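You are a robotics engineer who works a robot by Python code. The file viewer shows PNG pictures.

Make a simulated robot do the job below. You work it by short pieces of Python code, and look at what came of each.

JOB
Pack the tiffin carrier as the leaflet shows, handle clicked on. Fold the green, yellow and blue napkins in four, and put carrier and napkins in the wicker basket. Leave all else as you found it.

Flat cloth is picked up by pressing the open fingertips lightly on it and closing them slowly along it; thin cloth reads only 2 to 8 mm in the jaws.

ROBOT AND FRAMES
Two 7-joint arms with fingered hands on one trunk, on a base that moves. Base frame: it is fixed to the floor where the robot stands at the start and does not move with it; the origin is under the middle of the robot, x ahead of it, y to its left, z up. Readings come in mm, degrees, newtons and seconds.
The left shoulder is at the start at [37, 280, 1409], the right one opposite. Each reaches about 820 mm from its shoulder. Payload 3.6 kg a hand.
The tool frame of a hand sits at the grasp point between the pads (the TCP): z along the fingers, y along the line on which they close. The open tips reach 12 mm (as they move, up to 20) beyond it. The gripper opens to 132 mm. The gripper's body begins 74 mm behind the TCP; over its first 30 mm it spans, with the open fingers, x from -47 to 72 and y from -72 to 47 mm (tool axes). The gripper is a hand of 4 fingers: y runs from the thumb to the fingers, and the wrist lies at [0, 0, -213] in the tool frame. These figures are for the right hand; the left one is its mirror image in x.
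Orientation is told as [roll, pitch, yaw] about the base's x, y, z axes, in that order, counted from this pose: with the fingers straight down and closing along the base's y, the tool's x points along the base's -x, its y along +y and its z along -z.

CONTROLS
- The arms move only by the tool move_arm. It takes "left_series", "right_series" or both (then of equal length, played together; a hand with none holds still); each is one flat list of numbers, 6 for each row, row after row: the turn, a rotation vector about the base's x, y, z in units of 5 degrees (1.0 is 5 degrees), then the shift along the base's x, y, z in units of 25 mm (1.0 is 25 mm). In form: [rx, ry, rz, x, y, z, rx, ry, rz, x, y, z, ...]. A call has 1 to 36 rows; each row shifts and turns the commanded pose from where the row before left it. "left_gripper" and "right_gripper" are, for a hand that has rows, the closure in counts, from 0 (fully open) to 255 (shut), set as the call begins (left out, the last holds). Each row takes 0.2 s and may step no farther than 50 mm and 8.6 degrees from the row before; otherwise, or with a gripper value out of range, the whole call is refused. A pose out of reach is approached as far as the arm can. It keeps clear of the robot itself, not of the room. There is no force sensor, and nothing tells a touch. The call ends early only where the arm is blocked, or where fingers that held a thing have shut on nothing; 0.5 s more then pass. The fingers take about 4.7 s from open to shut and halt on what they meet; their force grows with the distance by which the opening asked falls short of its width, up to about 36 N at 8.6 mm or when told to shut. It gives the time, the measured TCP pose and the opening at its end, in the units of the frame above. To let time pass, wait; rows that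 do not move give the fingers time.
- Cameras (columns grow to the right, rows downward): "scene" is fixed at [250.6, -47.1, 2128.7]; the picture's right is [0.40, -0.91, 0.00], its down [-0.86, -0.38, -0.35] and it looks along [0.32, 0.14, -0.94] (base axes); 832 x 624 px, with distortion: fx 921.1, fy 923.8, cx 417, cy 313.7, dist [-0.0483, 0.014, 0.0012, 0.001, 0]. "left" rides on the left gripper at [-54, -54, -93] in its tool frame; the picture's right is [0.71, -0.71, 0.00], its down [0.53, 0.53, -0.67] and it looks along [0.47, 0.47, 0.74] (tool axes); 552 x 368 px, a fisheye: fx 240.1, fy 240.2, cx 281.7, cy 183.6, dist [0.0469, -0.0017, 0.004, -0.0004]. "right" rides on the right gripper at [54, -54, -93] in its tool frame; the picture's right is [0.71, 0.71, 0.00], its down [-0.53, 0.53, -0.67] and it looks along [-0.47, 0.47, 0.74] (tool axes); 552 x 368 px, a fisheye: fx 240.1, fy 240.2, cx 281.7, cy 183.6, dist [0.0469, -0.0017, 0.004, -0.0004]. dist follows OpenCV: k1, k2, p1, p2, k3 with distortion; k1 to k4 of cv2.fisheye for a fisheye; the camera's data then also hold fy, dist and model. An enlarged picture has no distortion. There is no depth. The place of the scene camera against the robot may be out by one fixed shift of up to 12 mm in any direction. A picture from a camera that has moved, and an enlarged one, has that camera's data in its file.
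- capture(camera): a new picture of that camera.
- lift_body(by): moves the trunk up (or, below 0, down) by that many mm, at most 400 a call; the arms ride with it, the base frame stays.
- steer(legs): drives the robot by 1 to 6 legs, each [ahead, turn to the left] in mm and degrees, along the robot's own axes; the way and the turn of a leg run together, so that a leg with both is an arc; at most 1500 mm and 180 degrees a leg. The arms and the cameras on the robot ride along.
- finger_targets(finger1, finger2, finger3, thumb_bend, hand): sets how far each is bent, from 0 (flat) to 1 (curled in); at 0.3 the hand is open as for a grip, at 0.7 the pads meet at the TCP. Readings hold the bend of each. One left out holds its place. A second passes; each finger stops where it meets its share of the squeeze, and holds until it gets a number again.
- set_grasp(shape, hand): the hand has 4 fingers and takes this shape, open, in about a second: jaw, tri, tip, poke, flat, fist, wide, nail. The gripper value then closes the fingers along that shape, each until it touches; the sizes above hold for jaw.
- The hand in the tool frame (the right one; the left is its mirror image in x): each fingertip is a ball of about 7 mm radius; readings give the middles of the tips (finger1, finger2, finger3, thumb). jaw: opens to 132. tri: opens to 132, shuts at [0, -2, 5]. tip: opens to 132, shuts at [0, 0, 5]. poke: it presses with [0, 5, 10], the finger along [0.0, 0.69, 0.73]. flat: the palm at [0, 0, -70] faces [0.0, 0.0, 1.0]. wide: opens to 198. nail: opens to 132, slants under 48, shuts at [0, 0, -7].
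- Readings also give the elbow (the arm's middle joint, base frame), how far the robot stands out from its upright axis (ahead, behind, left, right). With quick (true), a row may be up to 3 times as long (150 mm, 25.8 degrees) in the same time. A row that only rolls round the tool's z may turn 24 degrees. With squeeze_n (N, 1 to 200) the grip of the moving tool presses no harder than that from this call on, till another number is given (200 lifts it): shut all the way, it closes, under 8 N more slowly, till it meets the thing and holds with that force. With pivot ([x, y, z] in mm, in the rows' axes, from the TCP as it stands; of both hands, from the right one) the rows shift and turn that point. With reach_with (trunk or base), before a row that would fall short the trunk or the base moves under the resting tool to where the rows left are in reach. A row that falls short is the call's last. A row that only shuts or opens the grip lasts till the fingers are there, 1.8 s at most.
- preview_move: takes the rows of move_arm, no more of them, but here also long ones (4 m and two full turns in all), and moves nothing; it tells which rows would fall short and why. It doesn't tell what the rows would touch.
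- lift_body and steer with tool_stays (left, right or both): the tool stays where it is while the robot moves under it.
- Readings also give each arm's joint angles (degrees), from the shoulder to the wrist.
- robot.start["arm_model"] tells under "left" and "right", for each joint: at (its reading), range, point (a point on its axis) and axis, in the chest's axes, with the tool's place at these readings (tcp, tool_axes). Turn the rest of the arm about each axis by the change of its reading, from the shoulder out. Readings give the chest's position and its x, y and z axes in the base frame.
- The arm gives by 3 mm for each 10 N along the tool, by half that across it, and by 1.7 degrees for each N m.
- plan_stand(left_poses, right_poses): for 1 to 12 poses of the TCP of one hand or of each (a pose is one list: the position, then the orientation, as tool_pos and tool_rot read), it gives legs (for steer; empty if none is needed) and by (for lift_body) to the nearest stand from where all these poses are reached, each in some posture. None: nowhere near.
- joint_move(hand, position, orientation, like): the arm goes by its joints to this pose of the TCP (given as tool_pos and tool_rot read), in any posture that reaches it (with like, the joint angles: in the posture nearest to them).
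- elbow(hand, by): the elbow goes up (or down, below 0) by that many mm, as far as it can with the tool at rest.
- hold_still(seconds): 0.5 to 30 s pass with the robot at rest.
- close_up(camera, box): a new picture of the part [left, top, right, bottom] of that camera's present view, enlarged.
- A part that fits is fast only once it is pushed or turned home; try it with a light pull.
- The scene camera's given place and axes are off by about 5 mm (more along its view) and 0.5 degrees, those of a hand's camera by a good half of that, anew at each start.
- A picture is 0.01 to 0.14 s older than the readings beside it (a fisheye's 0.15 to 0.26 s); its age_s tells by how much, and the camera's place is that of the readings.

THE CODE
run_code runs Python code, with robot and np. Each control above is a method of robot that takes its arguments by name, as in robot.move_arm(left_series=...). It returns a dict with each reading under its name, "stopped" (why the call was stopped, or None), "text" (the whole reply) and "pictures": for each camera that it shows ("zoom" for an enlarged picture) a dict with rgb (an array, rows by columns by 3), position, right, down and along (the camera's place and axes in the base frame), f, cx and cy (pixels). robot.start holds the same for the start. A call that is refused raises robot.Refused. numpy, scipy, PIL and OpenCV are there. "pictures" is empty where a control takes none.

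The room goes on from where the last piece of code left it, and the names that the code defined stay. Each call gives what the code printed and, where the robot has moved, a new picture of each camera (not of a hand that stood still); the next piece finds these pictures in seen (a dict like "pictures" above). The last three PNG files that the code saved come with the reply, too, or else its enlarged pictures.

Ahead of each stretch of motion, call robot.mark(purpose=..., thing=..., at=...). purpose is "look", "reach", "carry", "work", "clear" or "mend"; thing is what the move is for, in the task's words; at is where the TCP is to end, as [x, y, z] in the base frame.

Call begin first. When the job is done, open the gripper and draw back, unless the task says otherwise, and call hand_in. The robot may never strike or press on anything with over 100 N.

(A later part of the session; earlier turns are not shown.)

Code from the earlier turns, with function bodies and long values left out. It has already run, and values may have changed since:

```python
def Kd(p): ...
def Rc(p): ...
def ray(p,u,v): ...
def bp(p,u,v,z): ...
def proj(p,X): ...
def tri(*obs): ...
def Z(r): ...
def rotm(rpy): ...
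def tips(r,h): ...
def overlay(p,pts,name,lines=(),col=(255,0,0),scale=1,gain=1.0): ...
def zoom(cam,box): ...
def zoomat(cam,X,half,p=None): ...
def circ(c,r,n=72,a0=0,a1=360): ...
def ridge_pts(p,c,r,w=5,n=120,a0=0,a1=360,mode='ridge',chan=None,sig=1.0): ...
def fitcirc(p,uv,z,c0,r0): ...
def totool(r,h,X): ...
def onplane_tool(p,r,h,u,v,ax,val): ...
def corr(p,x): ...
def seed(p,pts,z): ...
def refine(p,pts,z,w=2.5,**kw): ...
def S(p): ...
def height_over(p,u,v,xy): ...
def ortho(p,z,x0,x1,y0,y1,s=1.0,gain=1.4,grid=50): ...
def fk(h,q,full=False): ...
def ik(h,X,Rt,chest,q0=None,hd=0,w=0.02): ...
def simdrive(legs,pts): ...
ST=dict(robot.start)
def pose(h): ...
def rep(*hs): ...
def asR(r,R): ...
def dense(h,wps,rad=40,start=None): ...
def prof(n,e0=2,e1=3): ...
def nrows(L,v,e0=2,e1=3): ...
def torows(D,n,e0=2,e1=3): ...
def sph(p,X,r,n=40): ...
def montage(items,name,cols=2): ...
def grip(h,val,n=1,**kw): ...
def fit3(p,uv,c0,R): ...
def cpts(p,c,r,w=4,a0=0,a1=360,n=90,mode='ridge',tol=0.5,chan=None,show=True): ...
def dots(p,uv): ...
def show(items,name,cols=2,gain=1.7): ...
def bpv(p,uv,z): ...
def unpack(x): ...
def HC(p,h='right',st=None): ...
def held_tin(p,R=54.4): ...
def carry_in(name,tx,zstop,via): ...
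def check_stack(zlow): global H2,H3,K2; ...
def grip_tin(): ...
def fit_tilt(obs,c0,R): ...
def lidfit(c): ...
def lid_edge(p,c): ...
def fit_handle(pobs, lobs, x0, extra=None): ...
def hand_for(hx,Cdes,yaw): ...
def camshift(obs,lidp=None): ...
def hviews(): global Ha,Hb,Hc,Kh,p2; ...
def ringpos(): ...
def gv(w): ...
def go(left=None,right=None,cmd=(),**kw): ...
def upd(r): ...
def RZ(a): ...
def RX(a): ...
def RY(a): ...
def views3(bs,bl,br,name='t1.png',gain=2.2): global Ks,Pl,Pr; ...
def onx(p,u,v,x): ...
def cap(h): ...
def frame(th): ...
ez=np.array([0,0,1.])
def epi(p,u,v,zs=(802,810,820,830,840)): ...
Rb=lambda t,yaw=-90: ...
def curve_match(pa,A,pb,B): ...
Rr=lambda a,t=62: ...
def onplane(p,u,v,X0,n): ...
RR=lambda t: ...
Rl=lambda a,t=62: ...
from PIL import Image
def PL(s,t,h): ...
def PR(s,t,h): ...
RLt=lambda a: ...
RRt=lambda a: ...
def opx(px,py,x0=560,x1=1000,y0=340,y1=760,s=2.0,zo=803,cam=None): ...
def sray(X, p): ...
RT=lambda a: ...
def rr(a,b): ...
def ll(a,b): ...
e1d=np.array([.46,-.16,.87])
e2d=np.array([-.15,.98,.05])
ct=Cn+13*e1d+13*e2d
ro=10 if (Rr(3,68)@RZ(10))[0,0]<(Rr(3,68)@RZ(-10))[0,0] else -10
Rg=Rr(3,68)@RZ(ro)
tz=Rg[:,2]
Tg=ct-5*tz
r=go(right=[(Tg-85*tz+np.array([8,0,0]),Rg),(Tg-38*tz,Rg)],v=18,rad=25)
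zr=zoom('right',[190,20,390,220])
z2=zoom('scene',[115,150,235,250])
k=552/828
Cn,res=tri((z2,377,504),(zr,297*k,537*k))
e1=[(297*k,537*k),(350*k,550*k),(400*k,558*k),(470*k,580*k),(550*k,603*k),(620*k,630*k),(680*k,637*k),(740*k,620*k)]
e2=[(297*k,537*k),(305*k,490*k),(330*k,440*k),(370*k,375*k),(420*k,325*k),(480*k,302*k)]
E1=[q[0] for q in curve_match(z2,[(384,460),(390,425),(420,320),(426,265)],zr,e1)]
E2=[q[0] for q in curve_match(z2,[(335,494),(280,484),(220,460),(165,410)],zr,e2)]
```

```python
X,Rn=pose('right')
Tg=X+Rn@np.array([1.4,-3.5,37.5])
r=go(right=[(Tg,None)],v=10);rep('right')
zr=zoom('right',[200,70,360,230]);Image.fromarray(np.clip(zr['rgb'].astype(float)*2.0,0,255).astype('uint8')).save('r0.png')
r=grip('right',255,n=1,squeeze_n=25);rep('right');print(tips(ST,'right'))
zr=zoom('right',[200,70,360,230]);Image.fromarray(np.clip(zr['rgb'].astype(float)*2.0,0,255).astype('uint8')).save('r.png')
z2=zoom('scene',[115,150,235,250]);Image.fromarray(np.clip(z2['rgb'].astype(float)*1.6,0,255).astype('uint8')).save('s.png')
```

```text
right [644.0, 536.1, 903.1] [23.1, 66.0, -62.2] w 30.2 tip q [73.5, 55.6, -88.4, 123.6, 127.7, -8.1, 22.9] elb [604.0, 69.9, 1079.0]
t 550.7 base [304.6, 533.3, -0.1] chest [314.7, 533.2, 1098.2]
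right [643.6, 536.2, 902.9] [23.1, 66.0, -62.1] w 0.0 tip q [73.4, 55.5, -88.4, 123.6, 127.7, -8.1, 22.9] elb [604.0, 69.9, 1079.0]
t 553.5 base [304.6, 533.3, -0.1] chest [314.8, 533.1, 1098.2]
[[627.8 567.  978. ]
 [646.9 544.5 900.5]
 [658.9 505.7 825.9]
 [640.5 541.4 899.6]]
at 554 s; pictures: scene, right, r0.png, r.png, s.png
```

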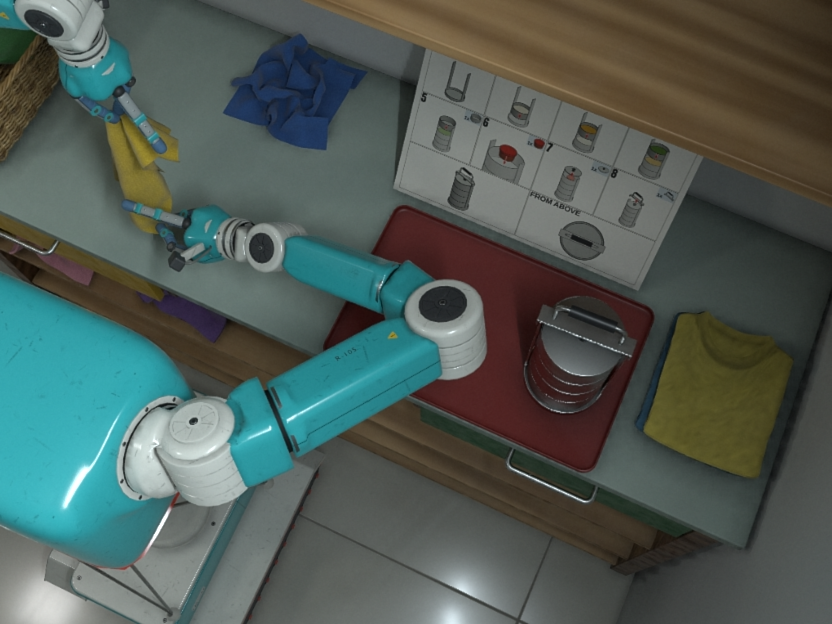

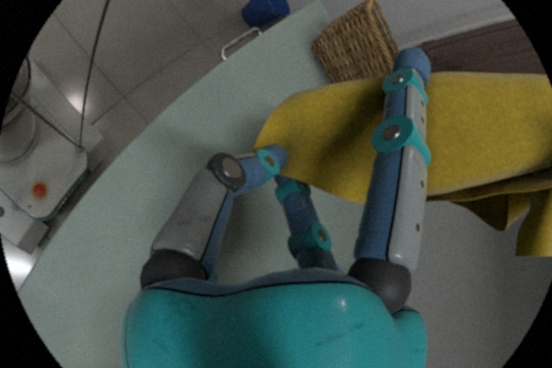

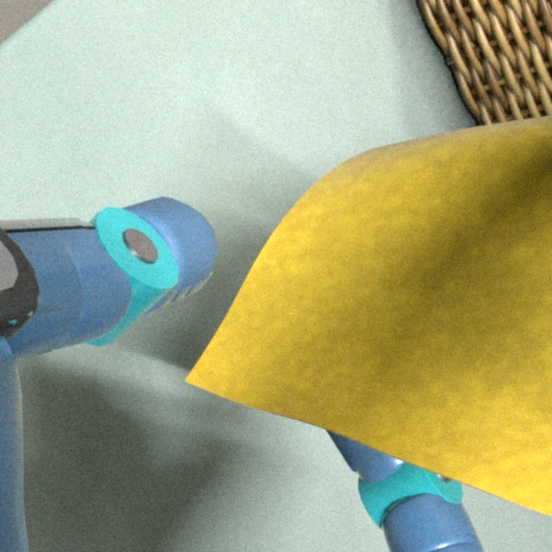

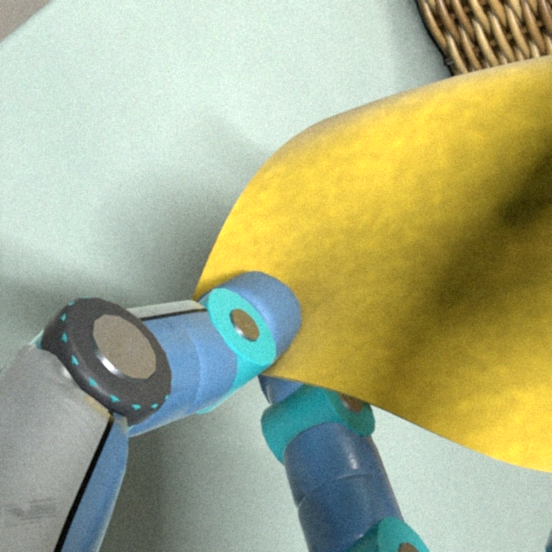

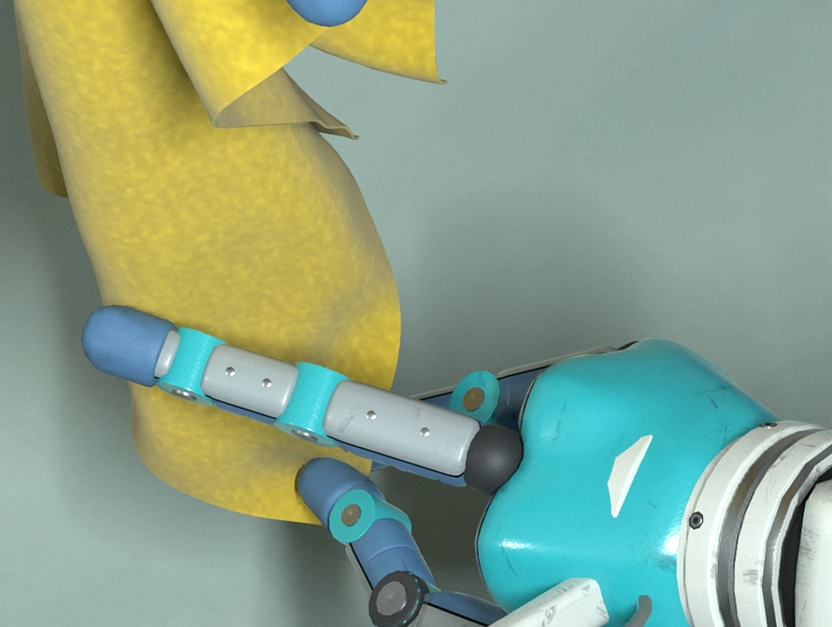

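```python
robot.mark(purpose='mend',thing='yellow napkin',at=[665,520,1178])
r=go(right=[((648,480,955),Rr(0,58)),((660,450,1030),Rr(0,38))],left=[((690,605,1110),None),((690,652,1065),rotm([0,0,80]))],v=16,rad=40,squeeze_n=25)
rep('left','right');print(r['stopped'])
r=grip('left',gv(30),n=1);rep('left')
r=go(right=[((662,462,1100),Rr(0,20)),((665,510,1178),Rr(0,0))],left=[((690,700,1075),Rl(0,15)),((675,700,985),Rl(12,62))],v=16,rad=40,squeeze_n=25)
rep('left','right');print(r['stopped'])
Pr=cap('right');Pl=cap('left')
Image.fromarray(np.clip(Pl['rgb'].astype(float)*2.0,0,255).astype('uint8')).resize((1104,736),Image.LANCZOS).save('l.png')
z=zoom('scene',[50,100,290,300]);Image.fromarray(np.clip(z['rgb'].astype(float)*1.6,0,255).astype('uint8')).save('s.png')
```

```text
left [689.4, 652.1, 1065.6] [0.3, 0.1, 80.0] w 0.0 tip q [109.2, 52.5, -72.8, 107.6, -64.4, 93.5, 69.8] elb [613.1, 930.1, 1250.0]
right [660.4, 449.7, 1030.1] [-0.2, 37.9, -90.0] w 0.0 tip q [125.7, 69.4, -110.2, 126.6, 139.2, -34.0, 53.5] elb [539.1, 75.2, 1297.1]
t 557.2 base [304.6, 533.3, -0.1] chest [314.7, 533.2, 1097.8]
None
left [689.4, 651.9, 1065.8] [0.3, 0.1, 80.0] w 31.7 tip q [109.2, 52.5, -72.8, 107.6, -64.3, 93.6, 69.8] elb [613.1, 930.1, 1250.0]
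t 558.5 base [304.6, 533.3, -0.1] chest [314.8, 533.1, 1097.8]
left [674.4, 700.3, 985.5] [-0.3, 62.0, 101.9] w 31.4 tip q [56.2, 90.3, -58.0, 133.3, -46.0, 26.3, 38.6] elb [456.0, 1105.7, 1137.9]
right [664.9, 509.9, 1178.6] [-0.1, 0.1, -89.9] w 0.0 tip q [144.8, 38.7, -99.9, 85.7, 144.5, -87.6, 67.2] elb [537.0, 249.0, 1380.9]
t 563.8 base [304.6, 533.3, -0.1] chest [314.7, 533.3, 1097.4]
None
at 564 s; pictures: scene, right, left, l.png, s.png
```

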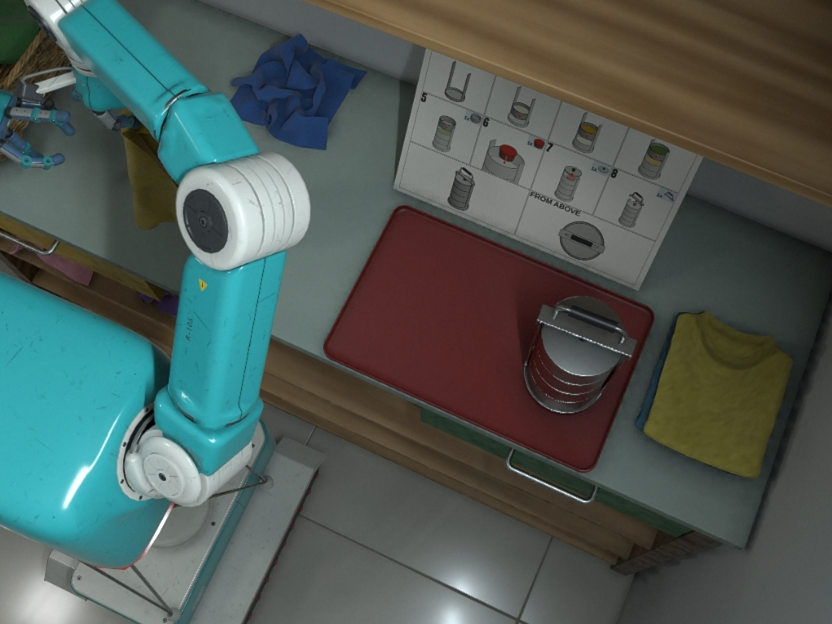

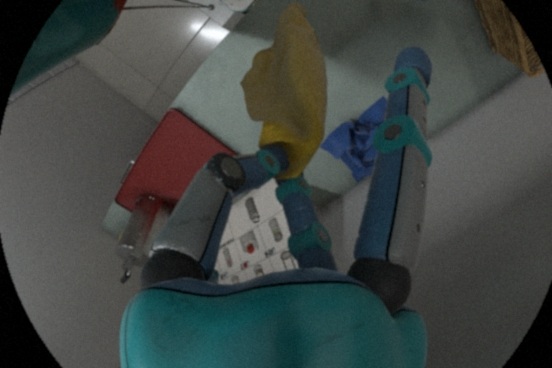

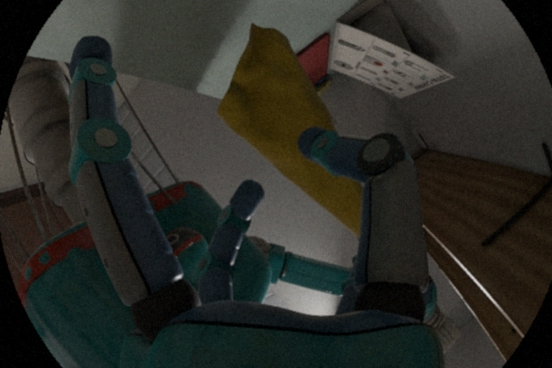

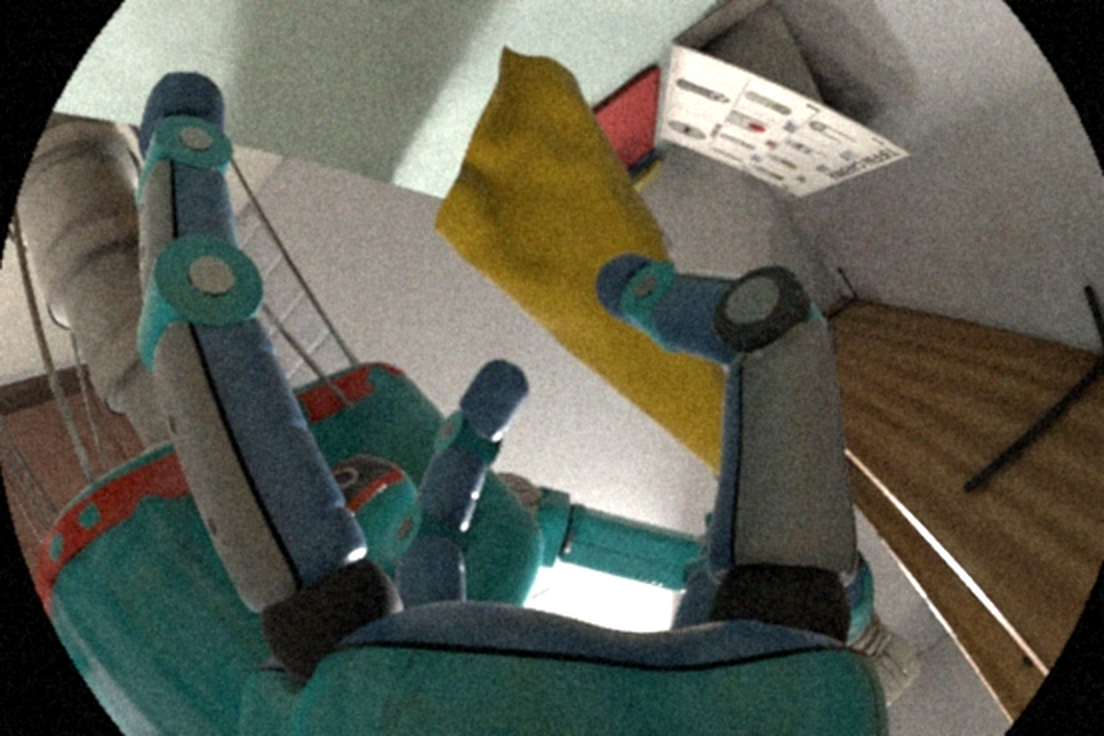

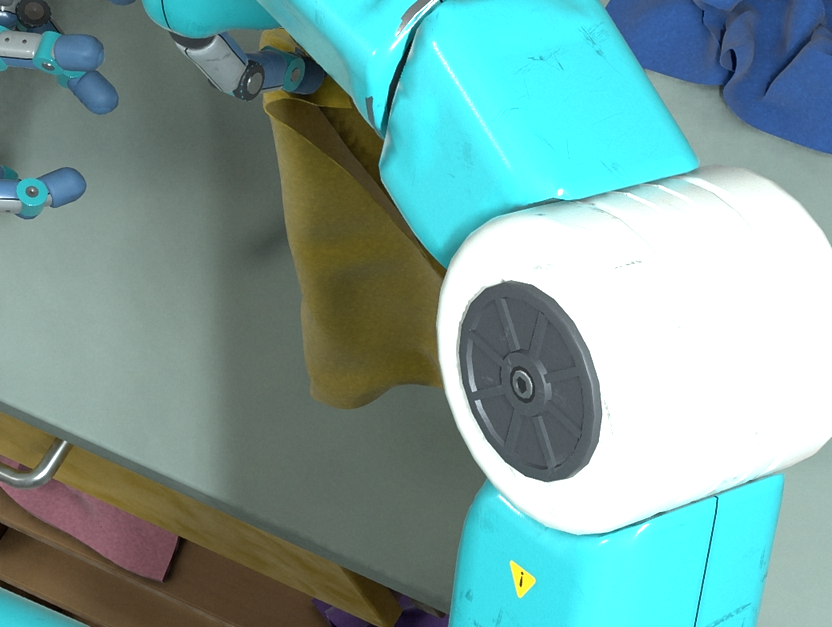

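```python
zr=zoom('right',[195,0,375,180]);Image.fromarray(np.clip(zr['rgb'].astype(float)*2.6,0,255).astype('uint8')).resize((828,828),Image.LANCZOS).save('r.png')
zl=zoom('left',[190,0,390,200]);Image.fromarray(np.clip(zl['rgb'].astype(float)*2.6,0,255).astype('uint8')).resize((828,828),Image.LANCZOS).save('l.png')
print(tri((Pl,437/2,228/2),(Pr,296,3)),tri((Pl,437/2,228/2),(z,312,397)))
print(tri((Pl,505/2,45/2),(Pr,241,82)),tri((Pl,505/2,45/2),(Pr,296,3)))
```

```text
(array([625.9, 577.1, 897.7]), [3.1, 3.1]) (array([626.3, 574.5, 896.8]), [2.0, 2.0])
(array([700.1, 372.9, 728.2]), [34.2, 34.2]) (array([672.3, 582.2, 848.9]), [47.7, 47.7])
at 564 s; pictures: r.png, l.png
```

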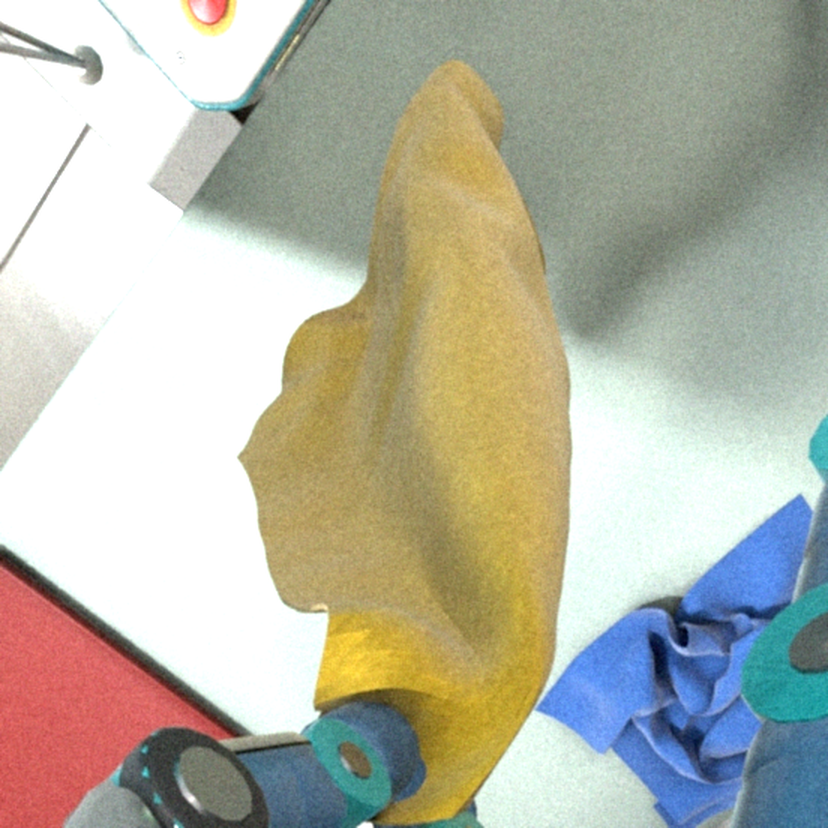

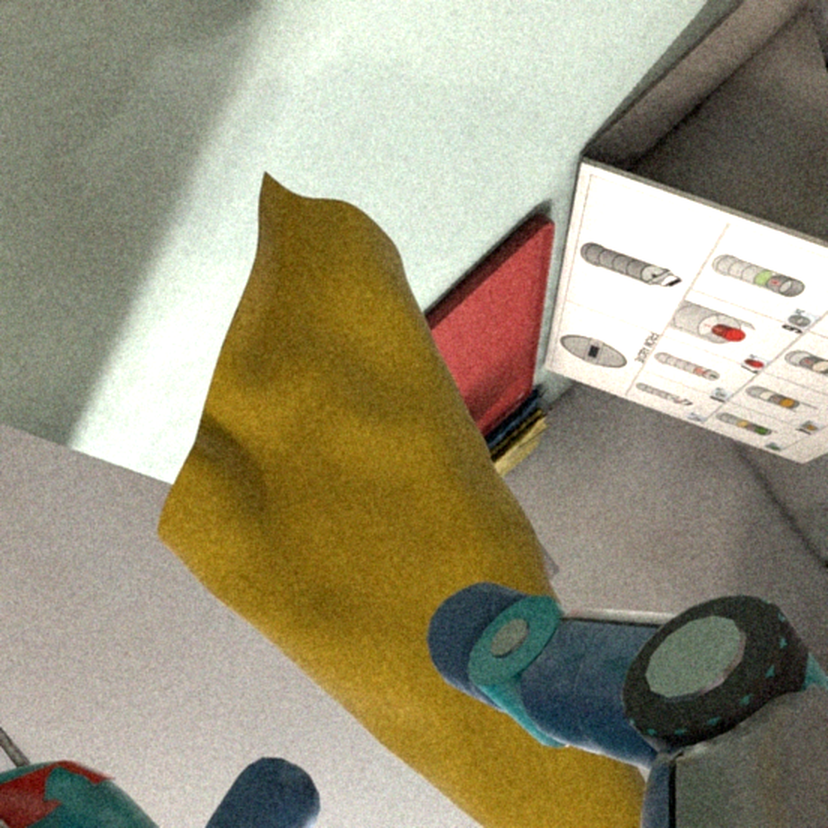

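```python
k=552/828
Xp=np.array(ST['right_tool_pos'])-5*ez
for h in (905,915,925): 
    q=bp(zr,239*k,457*k,h);print(q,np.linalg.norm(q-Xp))
print('tail',[bp(zl,265*k,172*k,h).round() for h in (803,810,820)])
for yy in (440,460,480,500):
    q=onplane(zl,558*k,574*k,np.array([0,yy,0.]),np.array([0,1.,0]));print(q.round(),np.linalg.norm(q-Xp).round(),(proj(zr,q)/k).round())
z2=zoom('scene',[110,105,200,235]);Image.fromarray(np.clip(z2['rgb'].astype(float)*2.2,0,255).astype('uint8')).save('s.png')
zr2=zoom('right',[235,100,325,190]);Image.fromarray(np.clip(zr2['rgb'].astype(float)*2.6,0,255).astype('uint8')).save('r.png')
zl2=zoom('left',[295,90,355,150]);Image.fromarray(np.clip(zl2['rgb'].astype(float)*2.6,0,255).astype('uint8')).save('l.png')
```

```text
[648.2 435.7 905. ] 279.16869240357204
[647.1 439.2 915. ] 268.6856517749364
[646.1 442.7 925. ] 258.2159764978217
tail [array([725., 500., 803.]), array([724., 512., 810.]), array([723., 530., 820.])]
[724. 440. 988.] 207.0 [[375. 672.]]
[723. 460. 988.] 201.0 [[412. 635.]]
[722. 480. 988.] 197.0 [[450. 597.]]
[721. 500. 987.] 195.0 [[492. 556.]]
at 564 s; pictures: s.png, r.png, l.png
```

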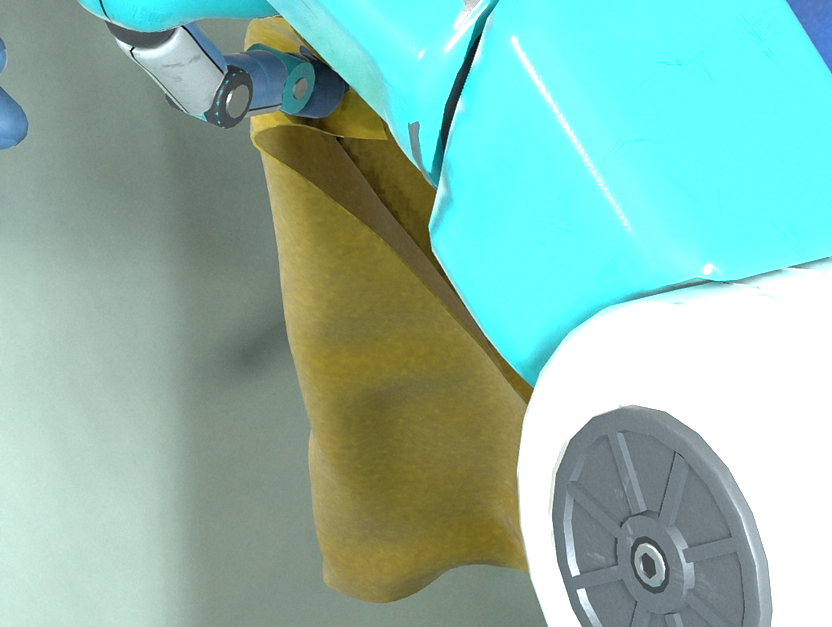

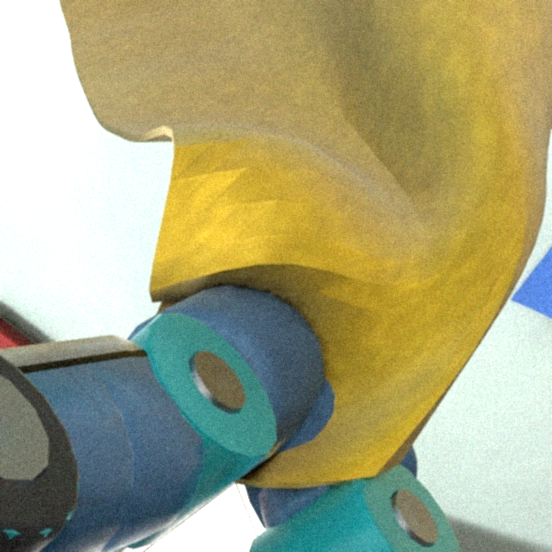

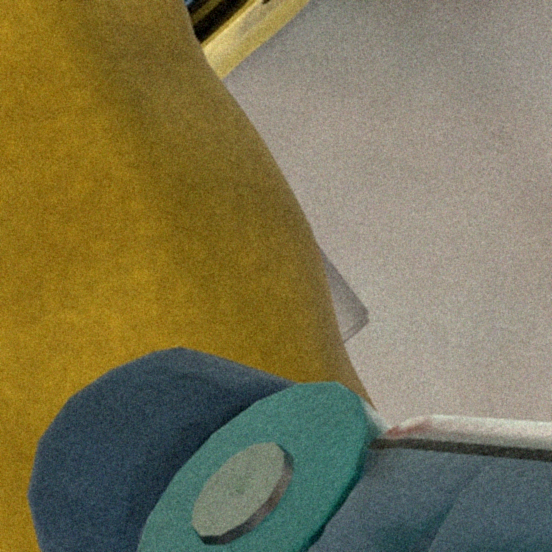

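```python
ch=np.array([314.7,533.3,1097.4])
print(robot.start['arm_model']['left']['range'])
for X in ([705,450,1178],[712,420,1178],[712,380,1178]):
    q=np.array(ST['right_joint angles'])
    for yw in (-130,-170,-200,-215):
        o=ik('right',np.array(X,float),rotm([0,0,yw]),ch,q0=q);q=o[0]
        print(X,yw,q.round(),round(o[1],2))
for X in ([650,495,925],[660,465,925]):
  for a,t in ((35,62),(45,62),(55,55)):
    o=ik('left',np.array(X,float),Rl(a,t),ch,q0=ST['left_joint angles']);print(X,a,t,o[0].round(),round(o[1],2),o[2][3].round(),o[2][5].round())
```

```text
[[-66.0, 170.0], [-23.0, 147.0], [-147.0, 147.0], [2.0, 144.0], [-164.0, 164.0], [-115.0, 115.0], [-172.0, 172.0]]
[705, 450, 1178] -130 [ 145.   43. -113.   85.  148.  -85.   94.] 0.0
[705, 450, 1178] -170 [ 151.   39. -123.   85.  156.  -82.  127.] 0.0
[705, 450, 1178] -200 [ 155.   36. -131.   85.  162.  -80.  152.] 0.0
[705, 450, 1178] -215 [ 155.   36. -131.   85.  162.  -80.  167.] 0.0
[712, 420, 1178] -130 [ 144.   47. -114.   87.  146.  -86.   92.] 0.0
[712, 420, 1178] -170 [ 151.   43. -124.   87.  153.  -82.  125.] 0.0
[712, 420, 1178] -200 [ 155.   40. -132.   87.  160.  -80.  150.] 0.0
[712, 420, 1178] -215 [ 156.   39. -135.   87.  162.  -79.  163.] 0.0
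[712, 380, 1178] -130 [ 145.   53. -116.   91.  144.  -87.   89.] 0.0
[712, 380, 1178] -170 [ 151.   49. -126.   90.  150.  -83.  124.] 0.0
[712, 380, 1178] -200 [ 155.   46. -134.   90.  156.  -80.  149.] 0.0
[712, 380, 1178] -215 [ 157.   44. -138.   90.  159.  -79.  161.] 0.0
[650, 495, 925] 35 62 [  32.   20.  -50.  138. -161.   76.  119.] 0.04 [526. 884. 856.] [ 542.  649. 1025.]
[650, 495, 925] 45 62 [ 82.  32. -92. 140.   8. -77.   5.] 0.03 [ 659.  872. 1087.] [ 517.  628. 1025.]
[650, 495, 925] 55 55 [ 91.  25. -92. 137.  24. -86.  16.] 0.03 [ 666.  823. 1127.] [ 507.  595. 1047.]
[660, 465, 925] 35 62 [ 89.  33. -96. 134.   8. -59.   7.] 0.03 [ 661.  867. 1125.] [ 552.  619. 1025.]
[660, 465, 925] 45 62 [ 84.  27. -92. 134.  11. -75.   6.] 0.03 [ 664.  843. 1094.] [ 527.  598. 1025.]
[660, 465, 925] 55 55 [ 93.  21. -91. 131.  26. -84.  15.] 0.03 [ 666.  798. 1131.] [ 517.  565. 1047.]
at 564 s; pictures: none, as the robot has not moved
```

```python
robot.mark(purpose='mend',thing='yellow napkin',at=[708,435,1182])
Rw=[((676,490,1180),rotm([0,0,-118])),((688,470,1181),rotm([0,0,-147])),((700,450,1182),rotm([0,0,-176])),((708,435,1182),rotm([0,0,-205]))]
Lw=[((662,672,980),Rl(16,62)),((650,645,975),Rl(21,62)),((638,618,970),Rl(26,62)),((628,590,965),Rl(30,62))]
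go(right=Rw,left=Lw,v=6,rad=10,dry=True)
```

```text
every row is in reach
left fingertips at the last pose, as now bent (base frame): [[640.0, 712.0, 898.0], [638.0, 650.0, 976.0], [670.0, 625.0, 1060.0], [679.0, 664.0, 976.0]]
right fingertips at the last pose, as now bent (base frame): [[736.0, 542.0, 1178.0], [686.0, 479.0, 1171.0], [632.0, 425.0, 1177.0], [681.0, 483.0, 1175.0]] 99
at 564 s; pictures: scene
```

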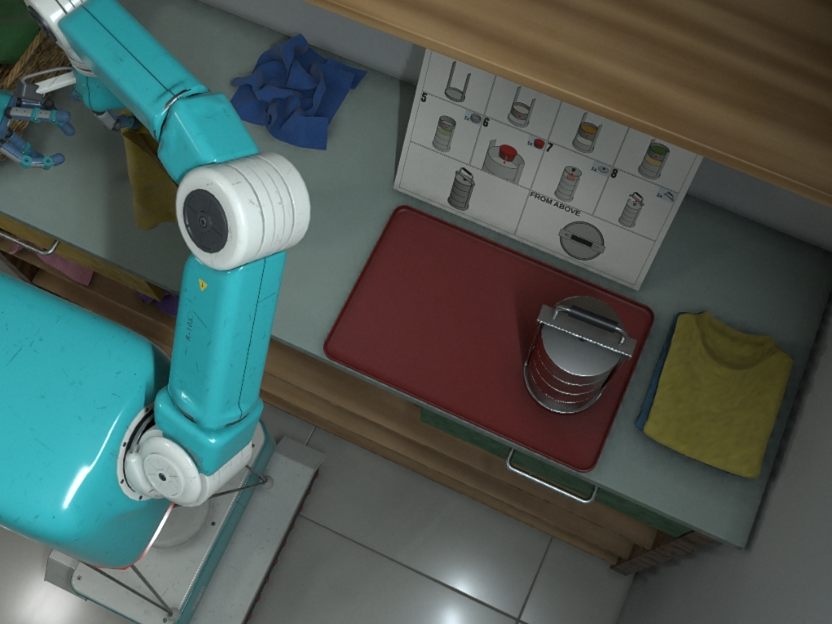

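```python
go(right=Rw,left=Lw,v=22,rad=10,dry=True)
r=go(right=Rw,left=Lw,v=22,rad=10,squeeze_n=25)
rep('left','right');print(r['stopped'])
Pr=cap('right');Pl=cap('left')
Image.fromarray(np.clip(Pl['rgb'].astype(float)*2.0,0,255).astype('uint8')).resize((1104,736),Image.LANCZOS).save('l.png')
Image.fromarray(np.clip(Pr['rgb'].astype(float)*2.0,0,255).astype('uint8')).resize((1104,736),Image.LANCZOS).save('r.png')
z=zoom('scene',[50,100,290,300]);Image.fromarray(np.clip(z['rgb'].astype(float)*1.6,0,255).astype('uint8')).save('s.png')
```

```text
left hand would fall short: row 16, 17, 18, 19, 20, 23, 25, 27 (row 16: joint 4 at its end (1 is at the shoulder); short by 5.0 mm and 1.0 degrees; the last pose is in reach with the trunk moved by 100.0 mm; with reach_with the robot looks for a place from which the rows are in reach)
left fingertips at the last pose, as now bent (base frame): [[602.0, 636.0, 884.0], [612.0, 575.0, 962.0], [648.0, 557.0, 1045.0], [650.0, 597.0, 962.0]]
right fingertips at the last pose, as now bent (base frame): [[782.0, 401.0, 1179.0], [706.0, 431.0, 1172.0], [639.0, 467.0, 1177.0], [709.0, 437.0, 1176.0]] 29
!! left hand out of reach, approached as far as the arm can: row 16 (row 16: joint 4 at its end (1 is at the shoulder); short by 5.0 mm and 1.0 degrees)
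left [651.1, 642.9, 973.9] [0.4, 62.1, 111.8] w 31.2 tip q [20.6, 16.7, 0.0, 143.9, -112.7, 95.4, 79.2] elb [463.9, 896.0, 822.0]
right [691.4, 464.2, 1180.5] [0.2, 0.0, -155.2] w 0.0 tip q [145.7, 43.5, -106.2, 86.4, 144.6, -87.7, 125.1] elb [531.1, 222.9, 1383.3]
t 569.4 base [304.6, 533.3, -0.1] chest [314.7, 533.0, 1097.5]
None
at 571 s; pictures: scene, right, left, l.png, r.png, s.png
```

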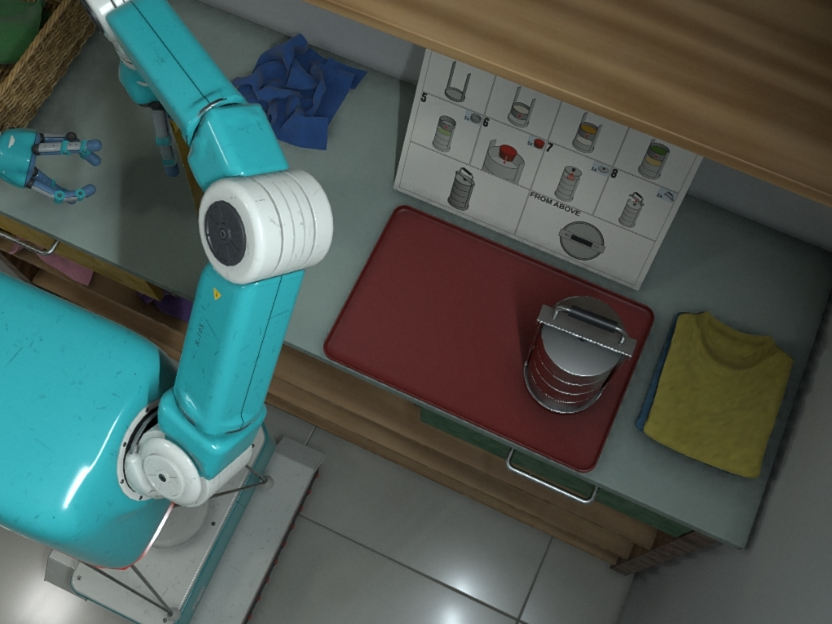

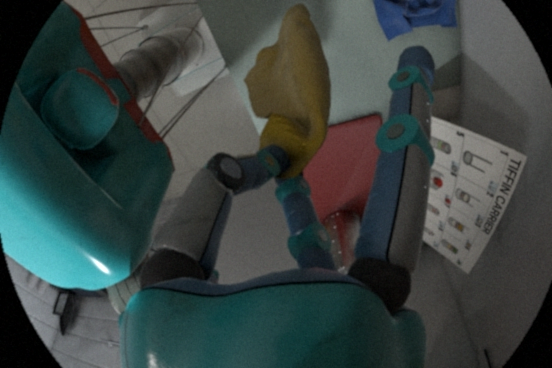

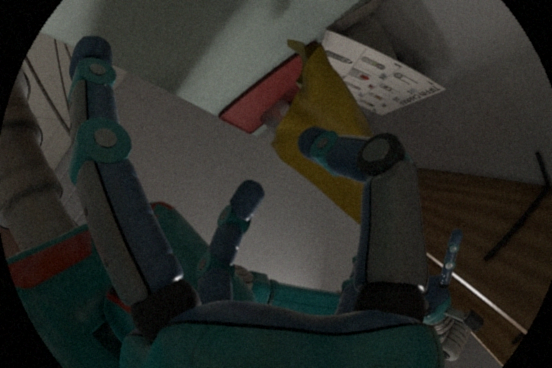

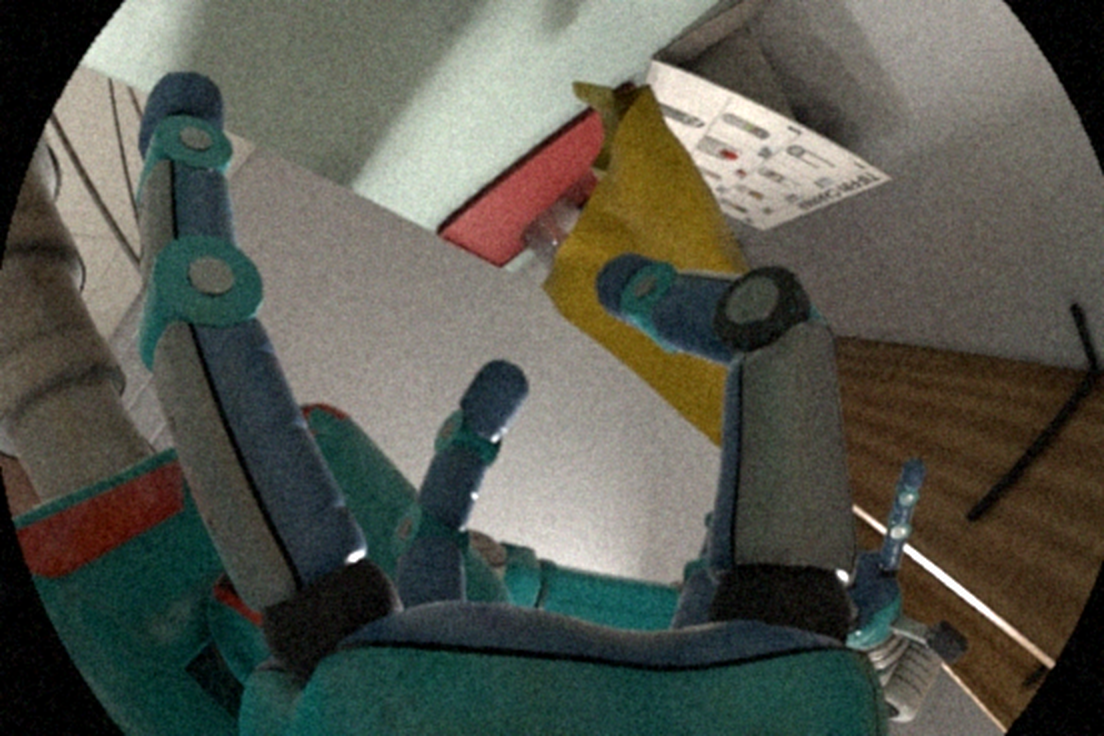

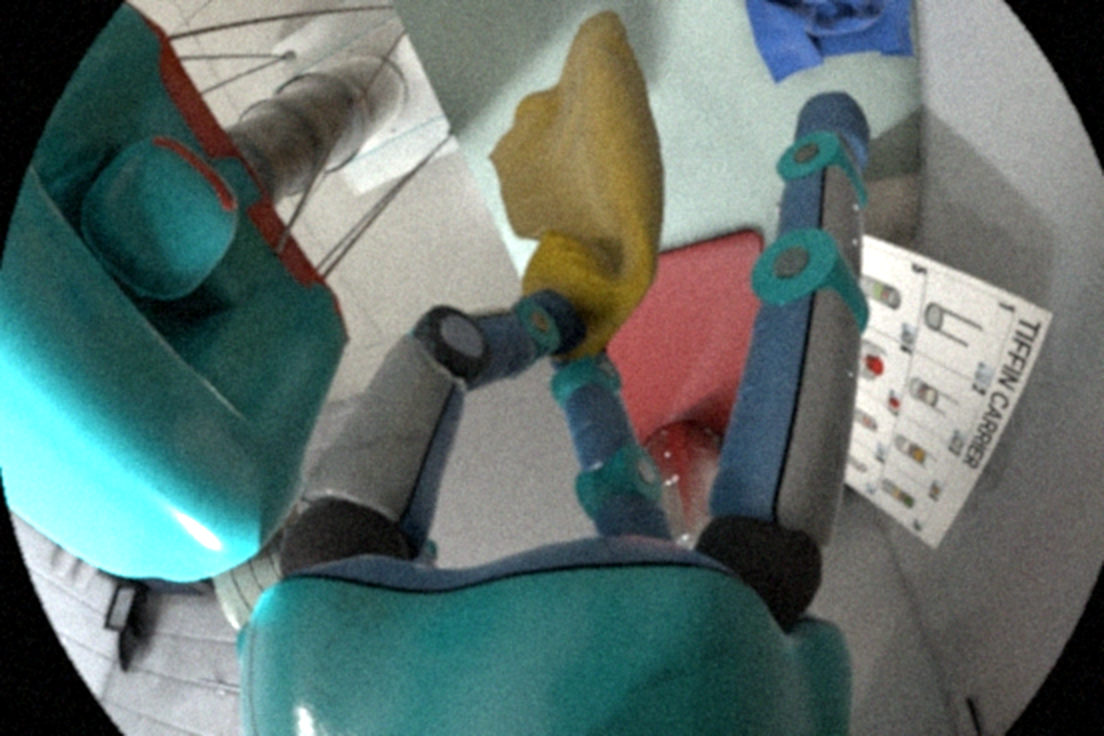

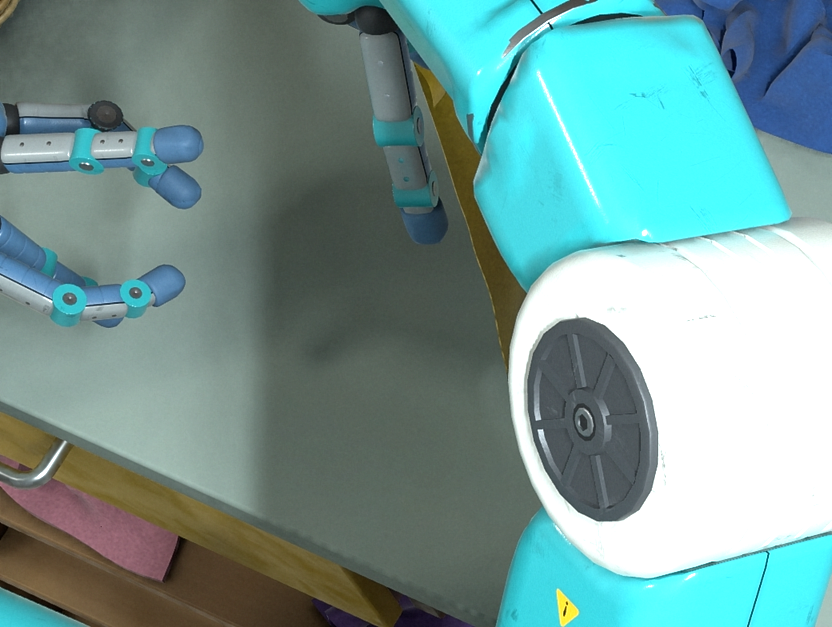

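```python
Rw=[((700,450,1182),rotm([0,0,-178])),((708,435,1182),rotm([0,0,-202]))]
import io,contextlib
def dry_ok(**kw):
    b=io.StringIO()
    with contextlib.redirect_stdout(b): go(dry=True,**kw)
    t=b.getvalue();print(t[:500]);return 'every row is in reach' in t
if dry_ok(right=Rw,v=22,rad=10):
    r=go(right=Rw,v=22,rad=10,squeeze_n=25)
    rep('left','right');print(r['stopped'])
    Pr=cap('right');Pl=cap('left')
    zl=zoom('left',[230,10,430,210]);Image.fromarray(np.clip(zl['rgb'].astype(float)*2.6,0,255).astype('uint8')).resize((828,828),Image.LANCZOS).save('l.png')
    zr=zoom('right',[195,0,375,180]);Image.fromarray(np.clip(zr['rgb'].astype(float)*2.6,0,255).astype('uint8')).resize((828,828),Image.LANCZOS).save('r.png')
```

```text
every row is in reach
right fingertips at the last pose, as now bent (base frame): [[785.0, 404.0, 1181.0], [707.0, 432.0, 1173.0], [638.0, 464.0, 1178.0], [709.0, 437.0, 1177.0]] 14

left [650.8, 643.1, 974.0] [0.4, 62.1, 111.7] w 31.2 tip q [20.6, 16.8, 0.0, 143.9, -112.7, 95.4, 79.2] elb [464.0, 897.0, 823.0]
right [708.3, 435.4, 1182.2] [0.0, -0.2, 158.1] w 0.0 tip q [148.6, 45.0, -114.6, 85.5, 147.7, -86.5, 164.3] elb [520.1, 216.0, 1390.0]
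t 575.2 base [304.6, 533.3, -0.1] chest [314.4, 533.2, 1097.7]
None
at 576 s; pictures: scene, right, l.png, r.png
```

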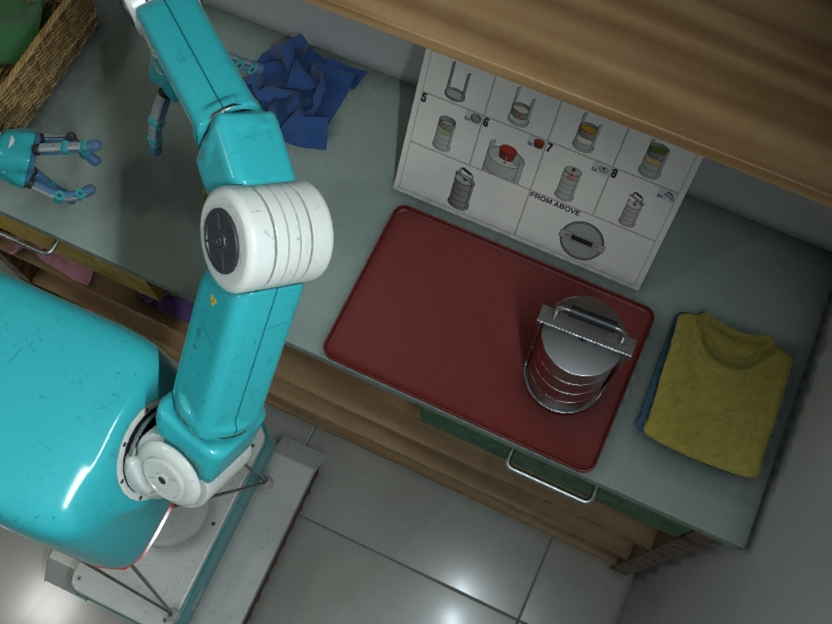

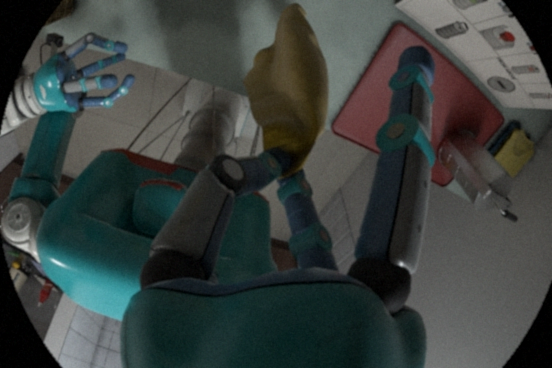

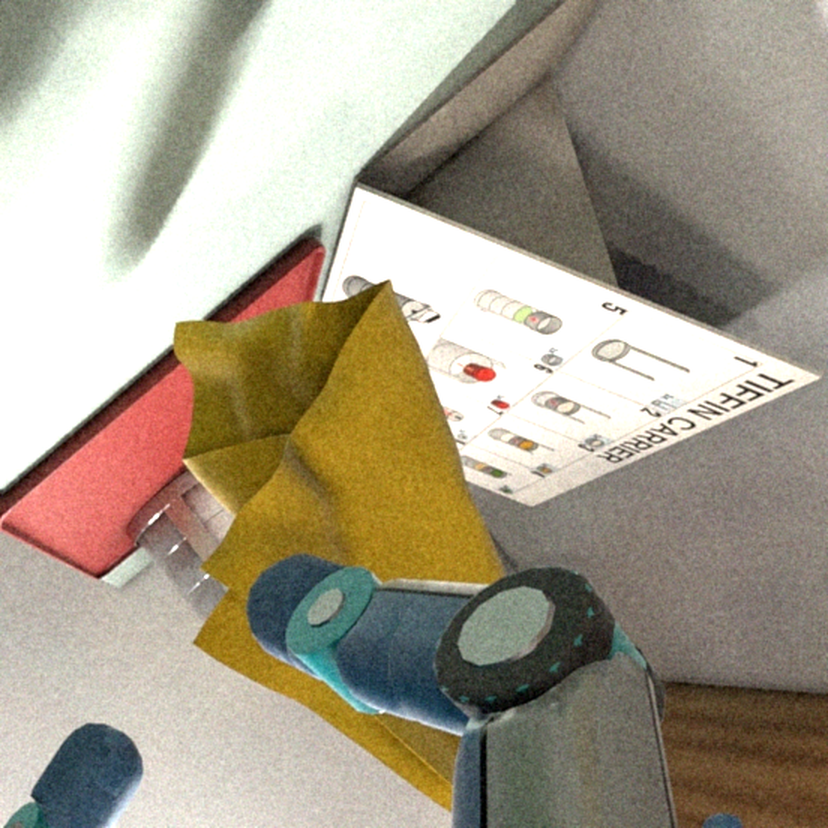

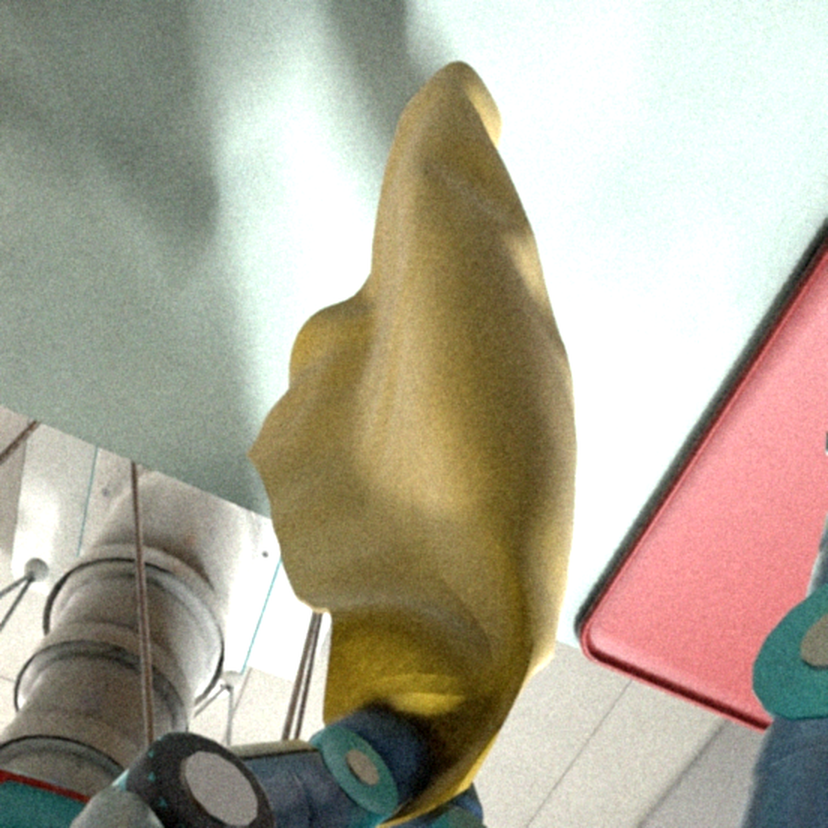

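```python
k=552/828
Ca,res=tri((zl,202*k,568*k),(zr,250*k,455*k));print(Ca,res)
print('alt',tri((zl,194*k,641*k),(zr,250*k,455*k)))
e2=[(250*k,455*k),(268*k,415*k),(288*k,388*k),(293*k,345*k),(315*k,315*k),(355*k,295*k),(372*k,270*k),(378*k,210*k),(400*k,125*k),(455*k,62*k)]
E2=curve_match(zl,[(222*k,535*k),(245*k,505*k),(275*k,470*k),(292*k,432*k),(330*k,375*k),(388*k,282*k)],zr,e2)
for q in E2: print(q)
e1=[(250*k,455*k),(267*k,495*k),(275*k,540*k),(295*k,595*k),(315*k,610*k)]
print(curve_match(zl,[(215*k,580*k),(232*k,592*k)],zr,e1))
Xp=np.array(ST['right_tool_pos'])-5*ez
for d in np.arange(200,340,20):
    o,dv=zl['position'],None
    q=onplane(zl,194*k,641*k,np.array([0,700-d,0.]),np.array([0,1.,0]));print(q.round(),np.linalg.norm(q-Xp).round(),(proj(zr,q)/k).round())
```

```text
[663.8 474.4 943.9] [5.7, 5.7]
alt (array([656. , 474. , 959.1]), [6.8, 6.8])
(array([683.1, 468.5, 936.4]), [0.0, 0.0])
(array([696.5, 470.9, 933.5]), [0.0, 0.0])
(array([715.2, 458.7, 928.9]), [0.0, 0.0])
(array([729.9, 454.9, 921.2]), [0.1, 0.1])
(array([752.8, 459. , 914.5]), [0.2, 0.2])
(array([788.8, 451.2, 900.3]), [3.9, 3.9])
[(array([665.4, 474.2, 950.2]), [5.1, 5.1]), (array([667.9, 473.9, 957.7]), [4.9, 4.9])]
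[651. 500. 962.] 232.0 [[166. 461.]]
[650. 480. 962.] 228.0 [[221. 486.]]
[649. 460. 961.] 225.0 [[274. 509.]]
[648. 440. 960.] 225.0 [[325. 532.]]
[647. 420. 960.] 226.0 [[374. 554.]]
[646. 400. 959.] 229.0 [[421. 575.]]
[646. 380. 959.] 234.0 [[467. 596.]]
at 576 s; pictures: none, as the robot has not moved
```

```python
from scipy.optimize import least_squares
from scipy.spatial.transform import Rotation as Rot
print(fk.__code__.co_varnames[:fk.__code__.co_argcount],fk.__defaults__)
o=fk('left',np.array(ST['left_joint angles']),ch);print([np.shape(a) for a in o]);print(o[0])
rng=np.array(robot.start['arm_model']['left']['range'])
def scan(h,X,R,ch,n=60,seed=0):
    rg=np.array(robot.start['arm_model'][h]['range']);rs=np.random.RandomState(seed);out=[]
    for i in range(n):
        q0=rg[:,0]+(rg[:,1]-rg[:,0])*rs.uniform(.05,.95,7)
        def f(q):
            o=fk(h,q,ch);return np.r_[o[0]-X,200*Rot.from_matrix(o[1]@R.T).as_rotvec()]
        s=least_squares(f,q0,bounds=(rg[:,0],rg[:,1]),max_nfev=60)
        if s.cost<.5: out.append((s.x,fk(h,s.x,ch)[2]))
    return sorted(out,key=lambda a:(np.sign(a[0][5]),a[1][3][2]))
for a,t in ((50,58),):
    R_=Rl(a,t);X=np.array([677,474,953.])-5*R_[:,2]
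    for q,P in scan('left',X,R_,ch,40): print(a,t,q.round(),P[3].round())
```

```text
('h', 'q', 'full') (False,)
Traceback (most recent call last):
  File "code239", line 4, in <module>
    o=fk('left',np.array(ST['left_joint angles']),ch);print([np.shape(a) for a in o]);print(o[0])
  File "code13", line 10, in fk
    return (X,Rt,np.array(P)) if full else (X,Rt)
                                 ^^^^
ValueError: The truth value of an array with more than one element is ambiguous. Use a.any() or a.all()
at 576 s; pictures: none, as the robot has not moved
```

```python
o=fk('left',np.array(ST['left_joint angles']),True);print(o[0],np.array(ST['left_tool_pos'])-ch,o[2][3]+ch)
def scan(h,X,R,ch,n=60,seed=0):
    rg=np.array(robot.start['arm_model'][h]['range']);rs=np.random.RandomState(seed);out=[]
    for i in range(n):
        q0=rg[:,0]+(rg[:,1]-rg[:,0])*rs.uniform(.05,.95,7)
        def f(q):
            o=fk(h,q);return np.r_[o[0]+ch-X,200*Rot.from_matrix(o[1]@R.T).as_rotvec()]
        s=least_squares(f,q0,bounds=(rg[:,0],rg[:,1]),max_nfev=60)
        if s.cost<.5: out.append((s.x,fk(h,s.x,True)[2]+ch))
    return sorted(out,key=lambda a:(np.sign(a[0][5]),a[1][3][2]))
for a,t in ((50,58),):
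    R_=Rl(a,t);X=np.array([677,474,953.])-5*R_[:,2]
    for q,P in scan('left',X,R_,ch,40): print(a,t,q.round(),P[3].round())
```

```text
[ 341.1  109.7 -104.7] [ 336.1  109.8 -123.4] [477.9 896.7 830.4]
50 58 [ 21. -12. -42. 132.  -5. -97. -81.] [454. 723. 823.]
50 58 [ 21. -12. -42. 132.  -5. -97. -81.] [455. 724. 823.]
50 58 [ 32.  -1. -46. 133.   2. -97. -65.] [514. 772. 842.]
50 58 [ 35.   2. -48. 133.   4. -97. -60.] [529. 784. 851.]
50 58 [ 36.   2. -48. 133.   5. -97. -59.] [533. 787. 854.]
50 58 [ 42.   8. -52. 133.   9. -96. -49.] [565. 810. 879.]
50 58 [ 46.  11. -54. 133.  11. -95. -44.] [582. 821. 897.]
50 58 [ 54.  17. -59. 134.  15. -92. -34.] [610. 839. 935.]
50 58 [ 70.  25. -70. 134.  20. -87. -15.] [ 649.  855. 1020.]
50 58 [ 71.  25. -71. 134.  21. -86. -14.] [ 651.  855. 1028.]
50 58 [ 73.  26. -73. 134.  21. -85. -11.] [ 654.  856. 1040.]
50 58 [ 77.  27. -76. 134.  22. -84.  -7.] [ 659.  854. 1063.]
50 58 [ 89.  29. -85. 134.  24. -78.   5.] [ 665.  845. 1125.]
50 58 [ 91.  29. -87. 134.  24. -77.   8.] [ 665.  842. 1137.]
50 58 [ 93.  29. -88. 134.  24. -77.   9.] [ 664.  840. 1145.]
50 58 [ 96.  29. -91. 134.  24. -75.  13.] [ 663.  834. 1164.]
50 58 [ 97.  29. -92. 134.  24. -75.  14.] [ 662.  833. 1169.]
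50 58 [107.  28. -99. 134.  24. -70.  24.] [ 653.  814. 1214.]
50 58 [  57.   18.  -61.  134. -164.   92.  150.] [619. 843. 949.]
50 58 [  76.   27.  -75.  134. -158.   84.  172.] [ 658.  855. 1056.]
50 58 [  96.   29.  -91.  134. -156.   75. -168.] [ 663.  836. 1160.]
at 576 s; pictures: none, as the robot has not moved
```

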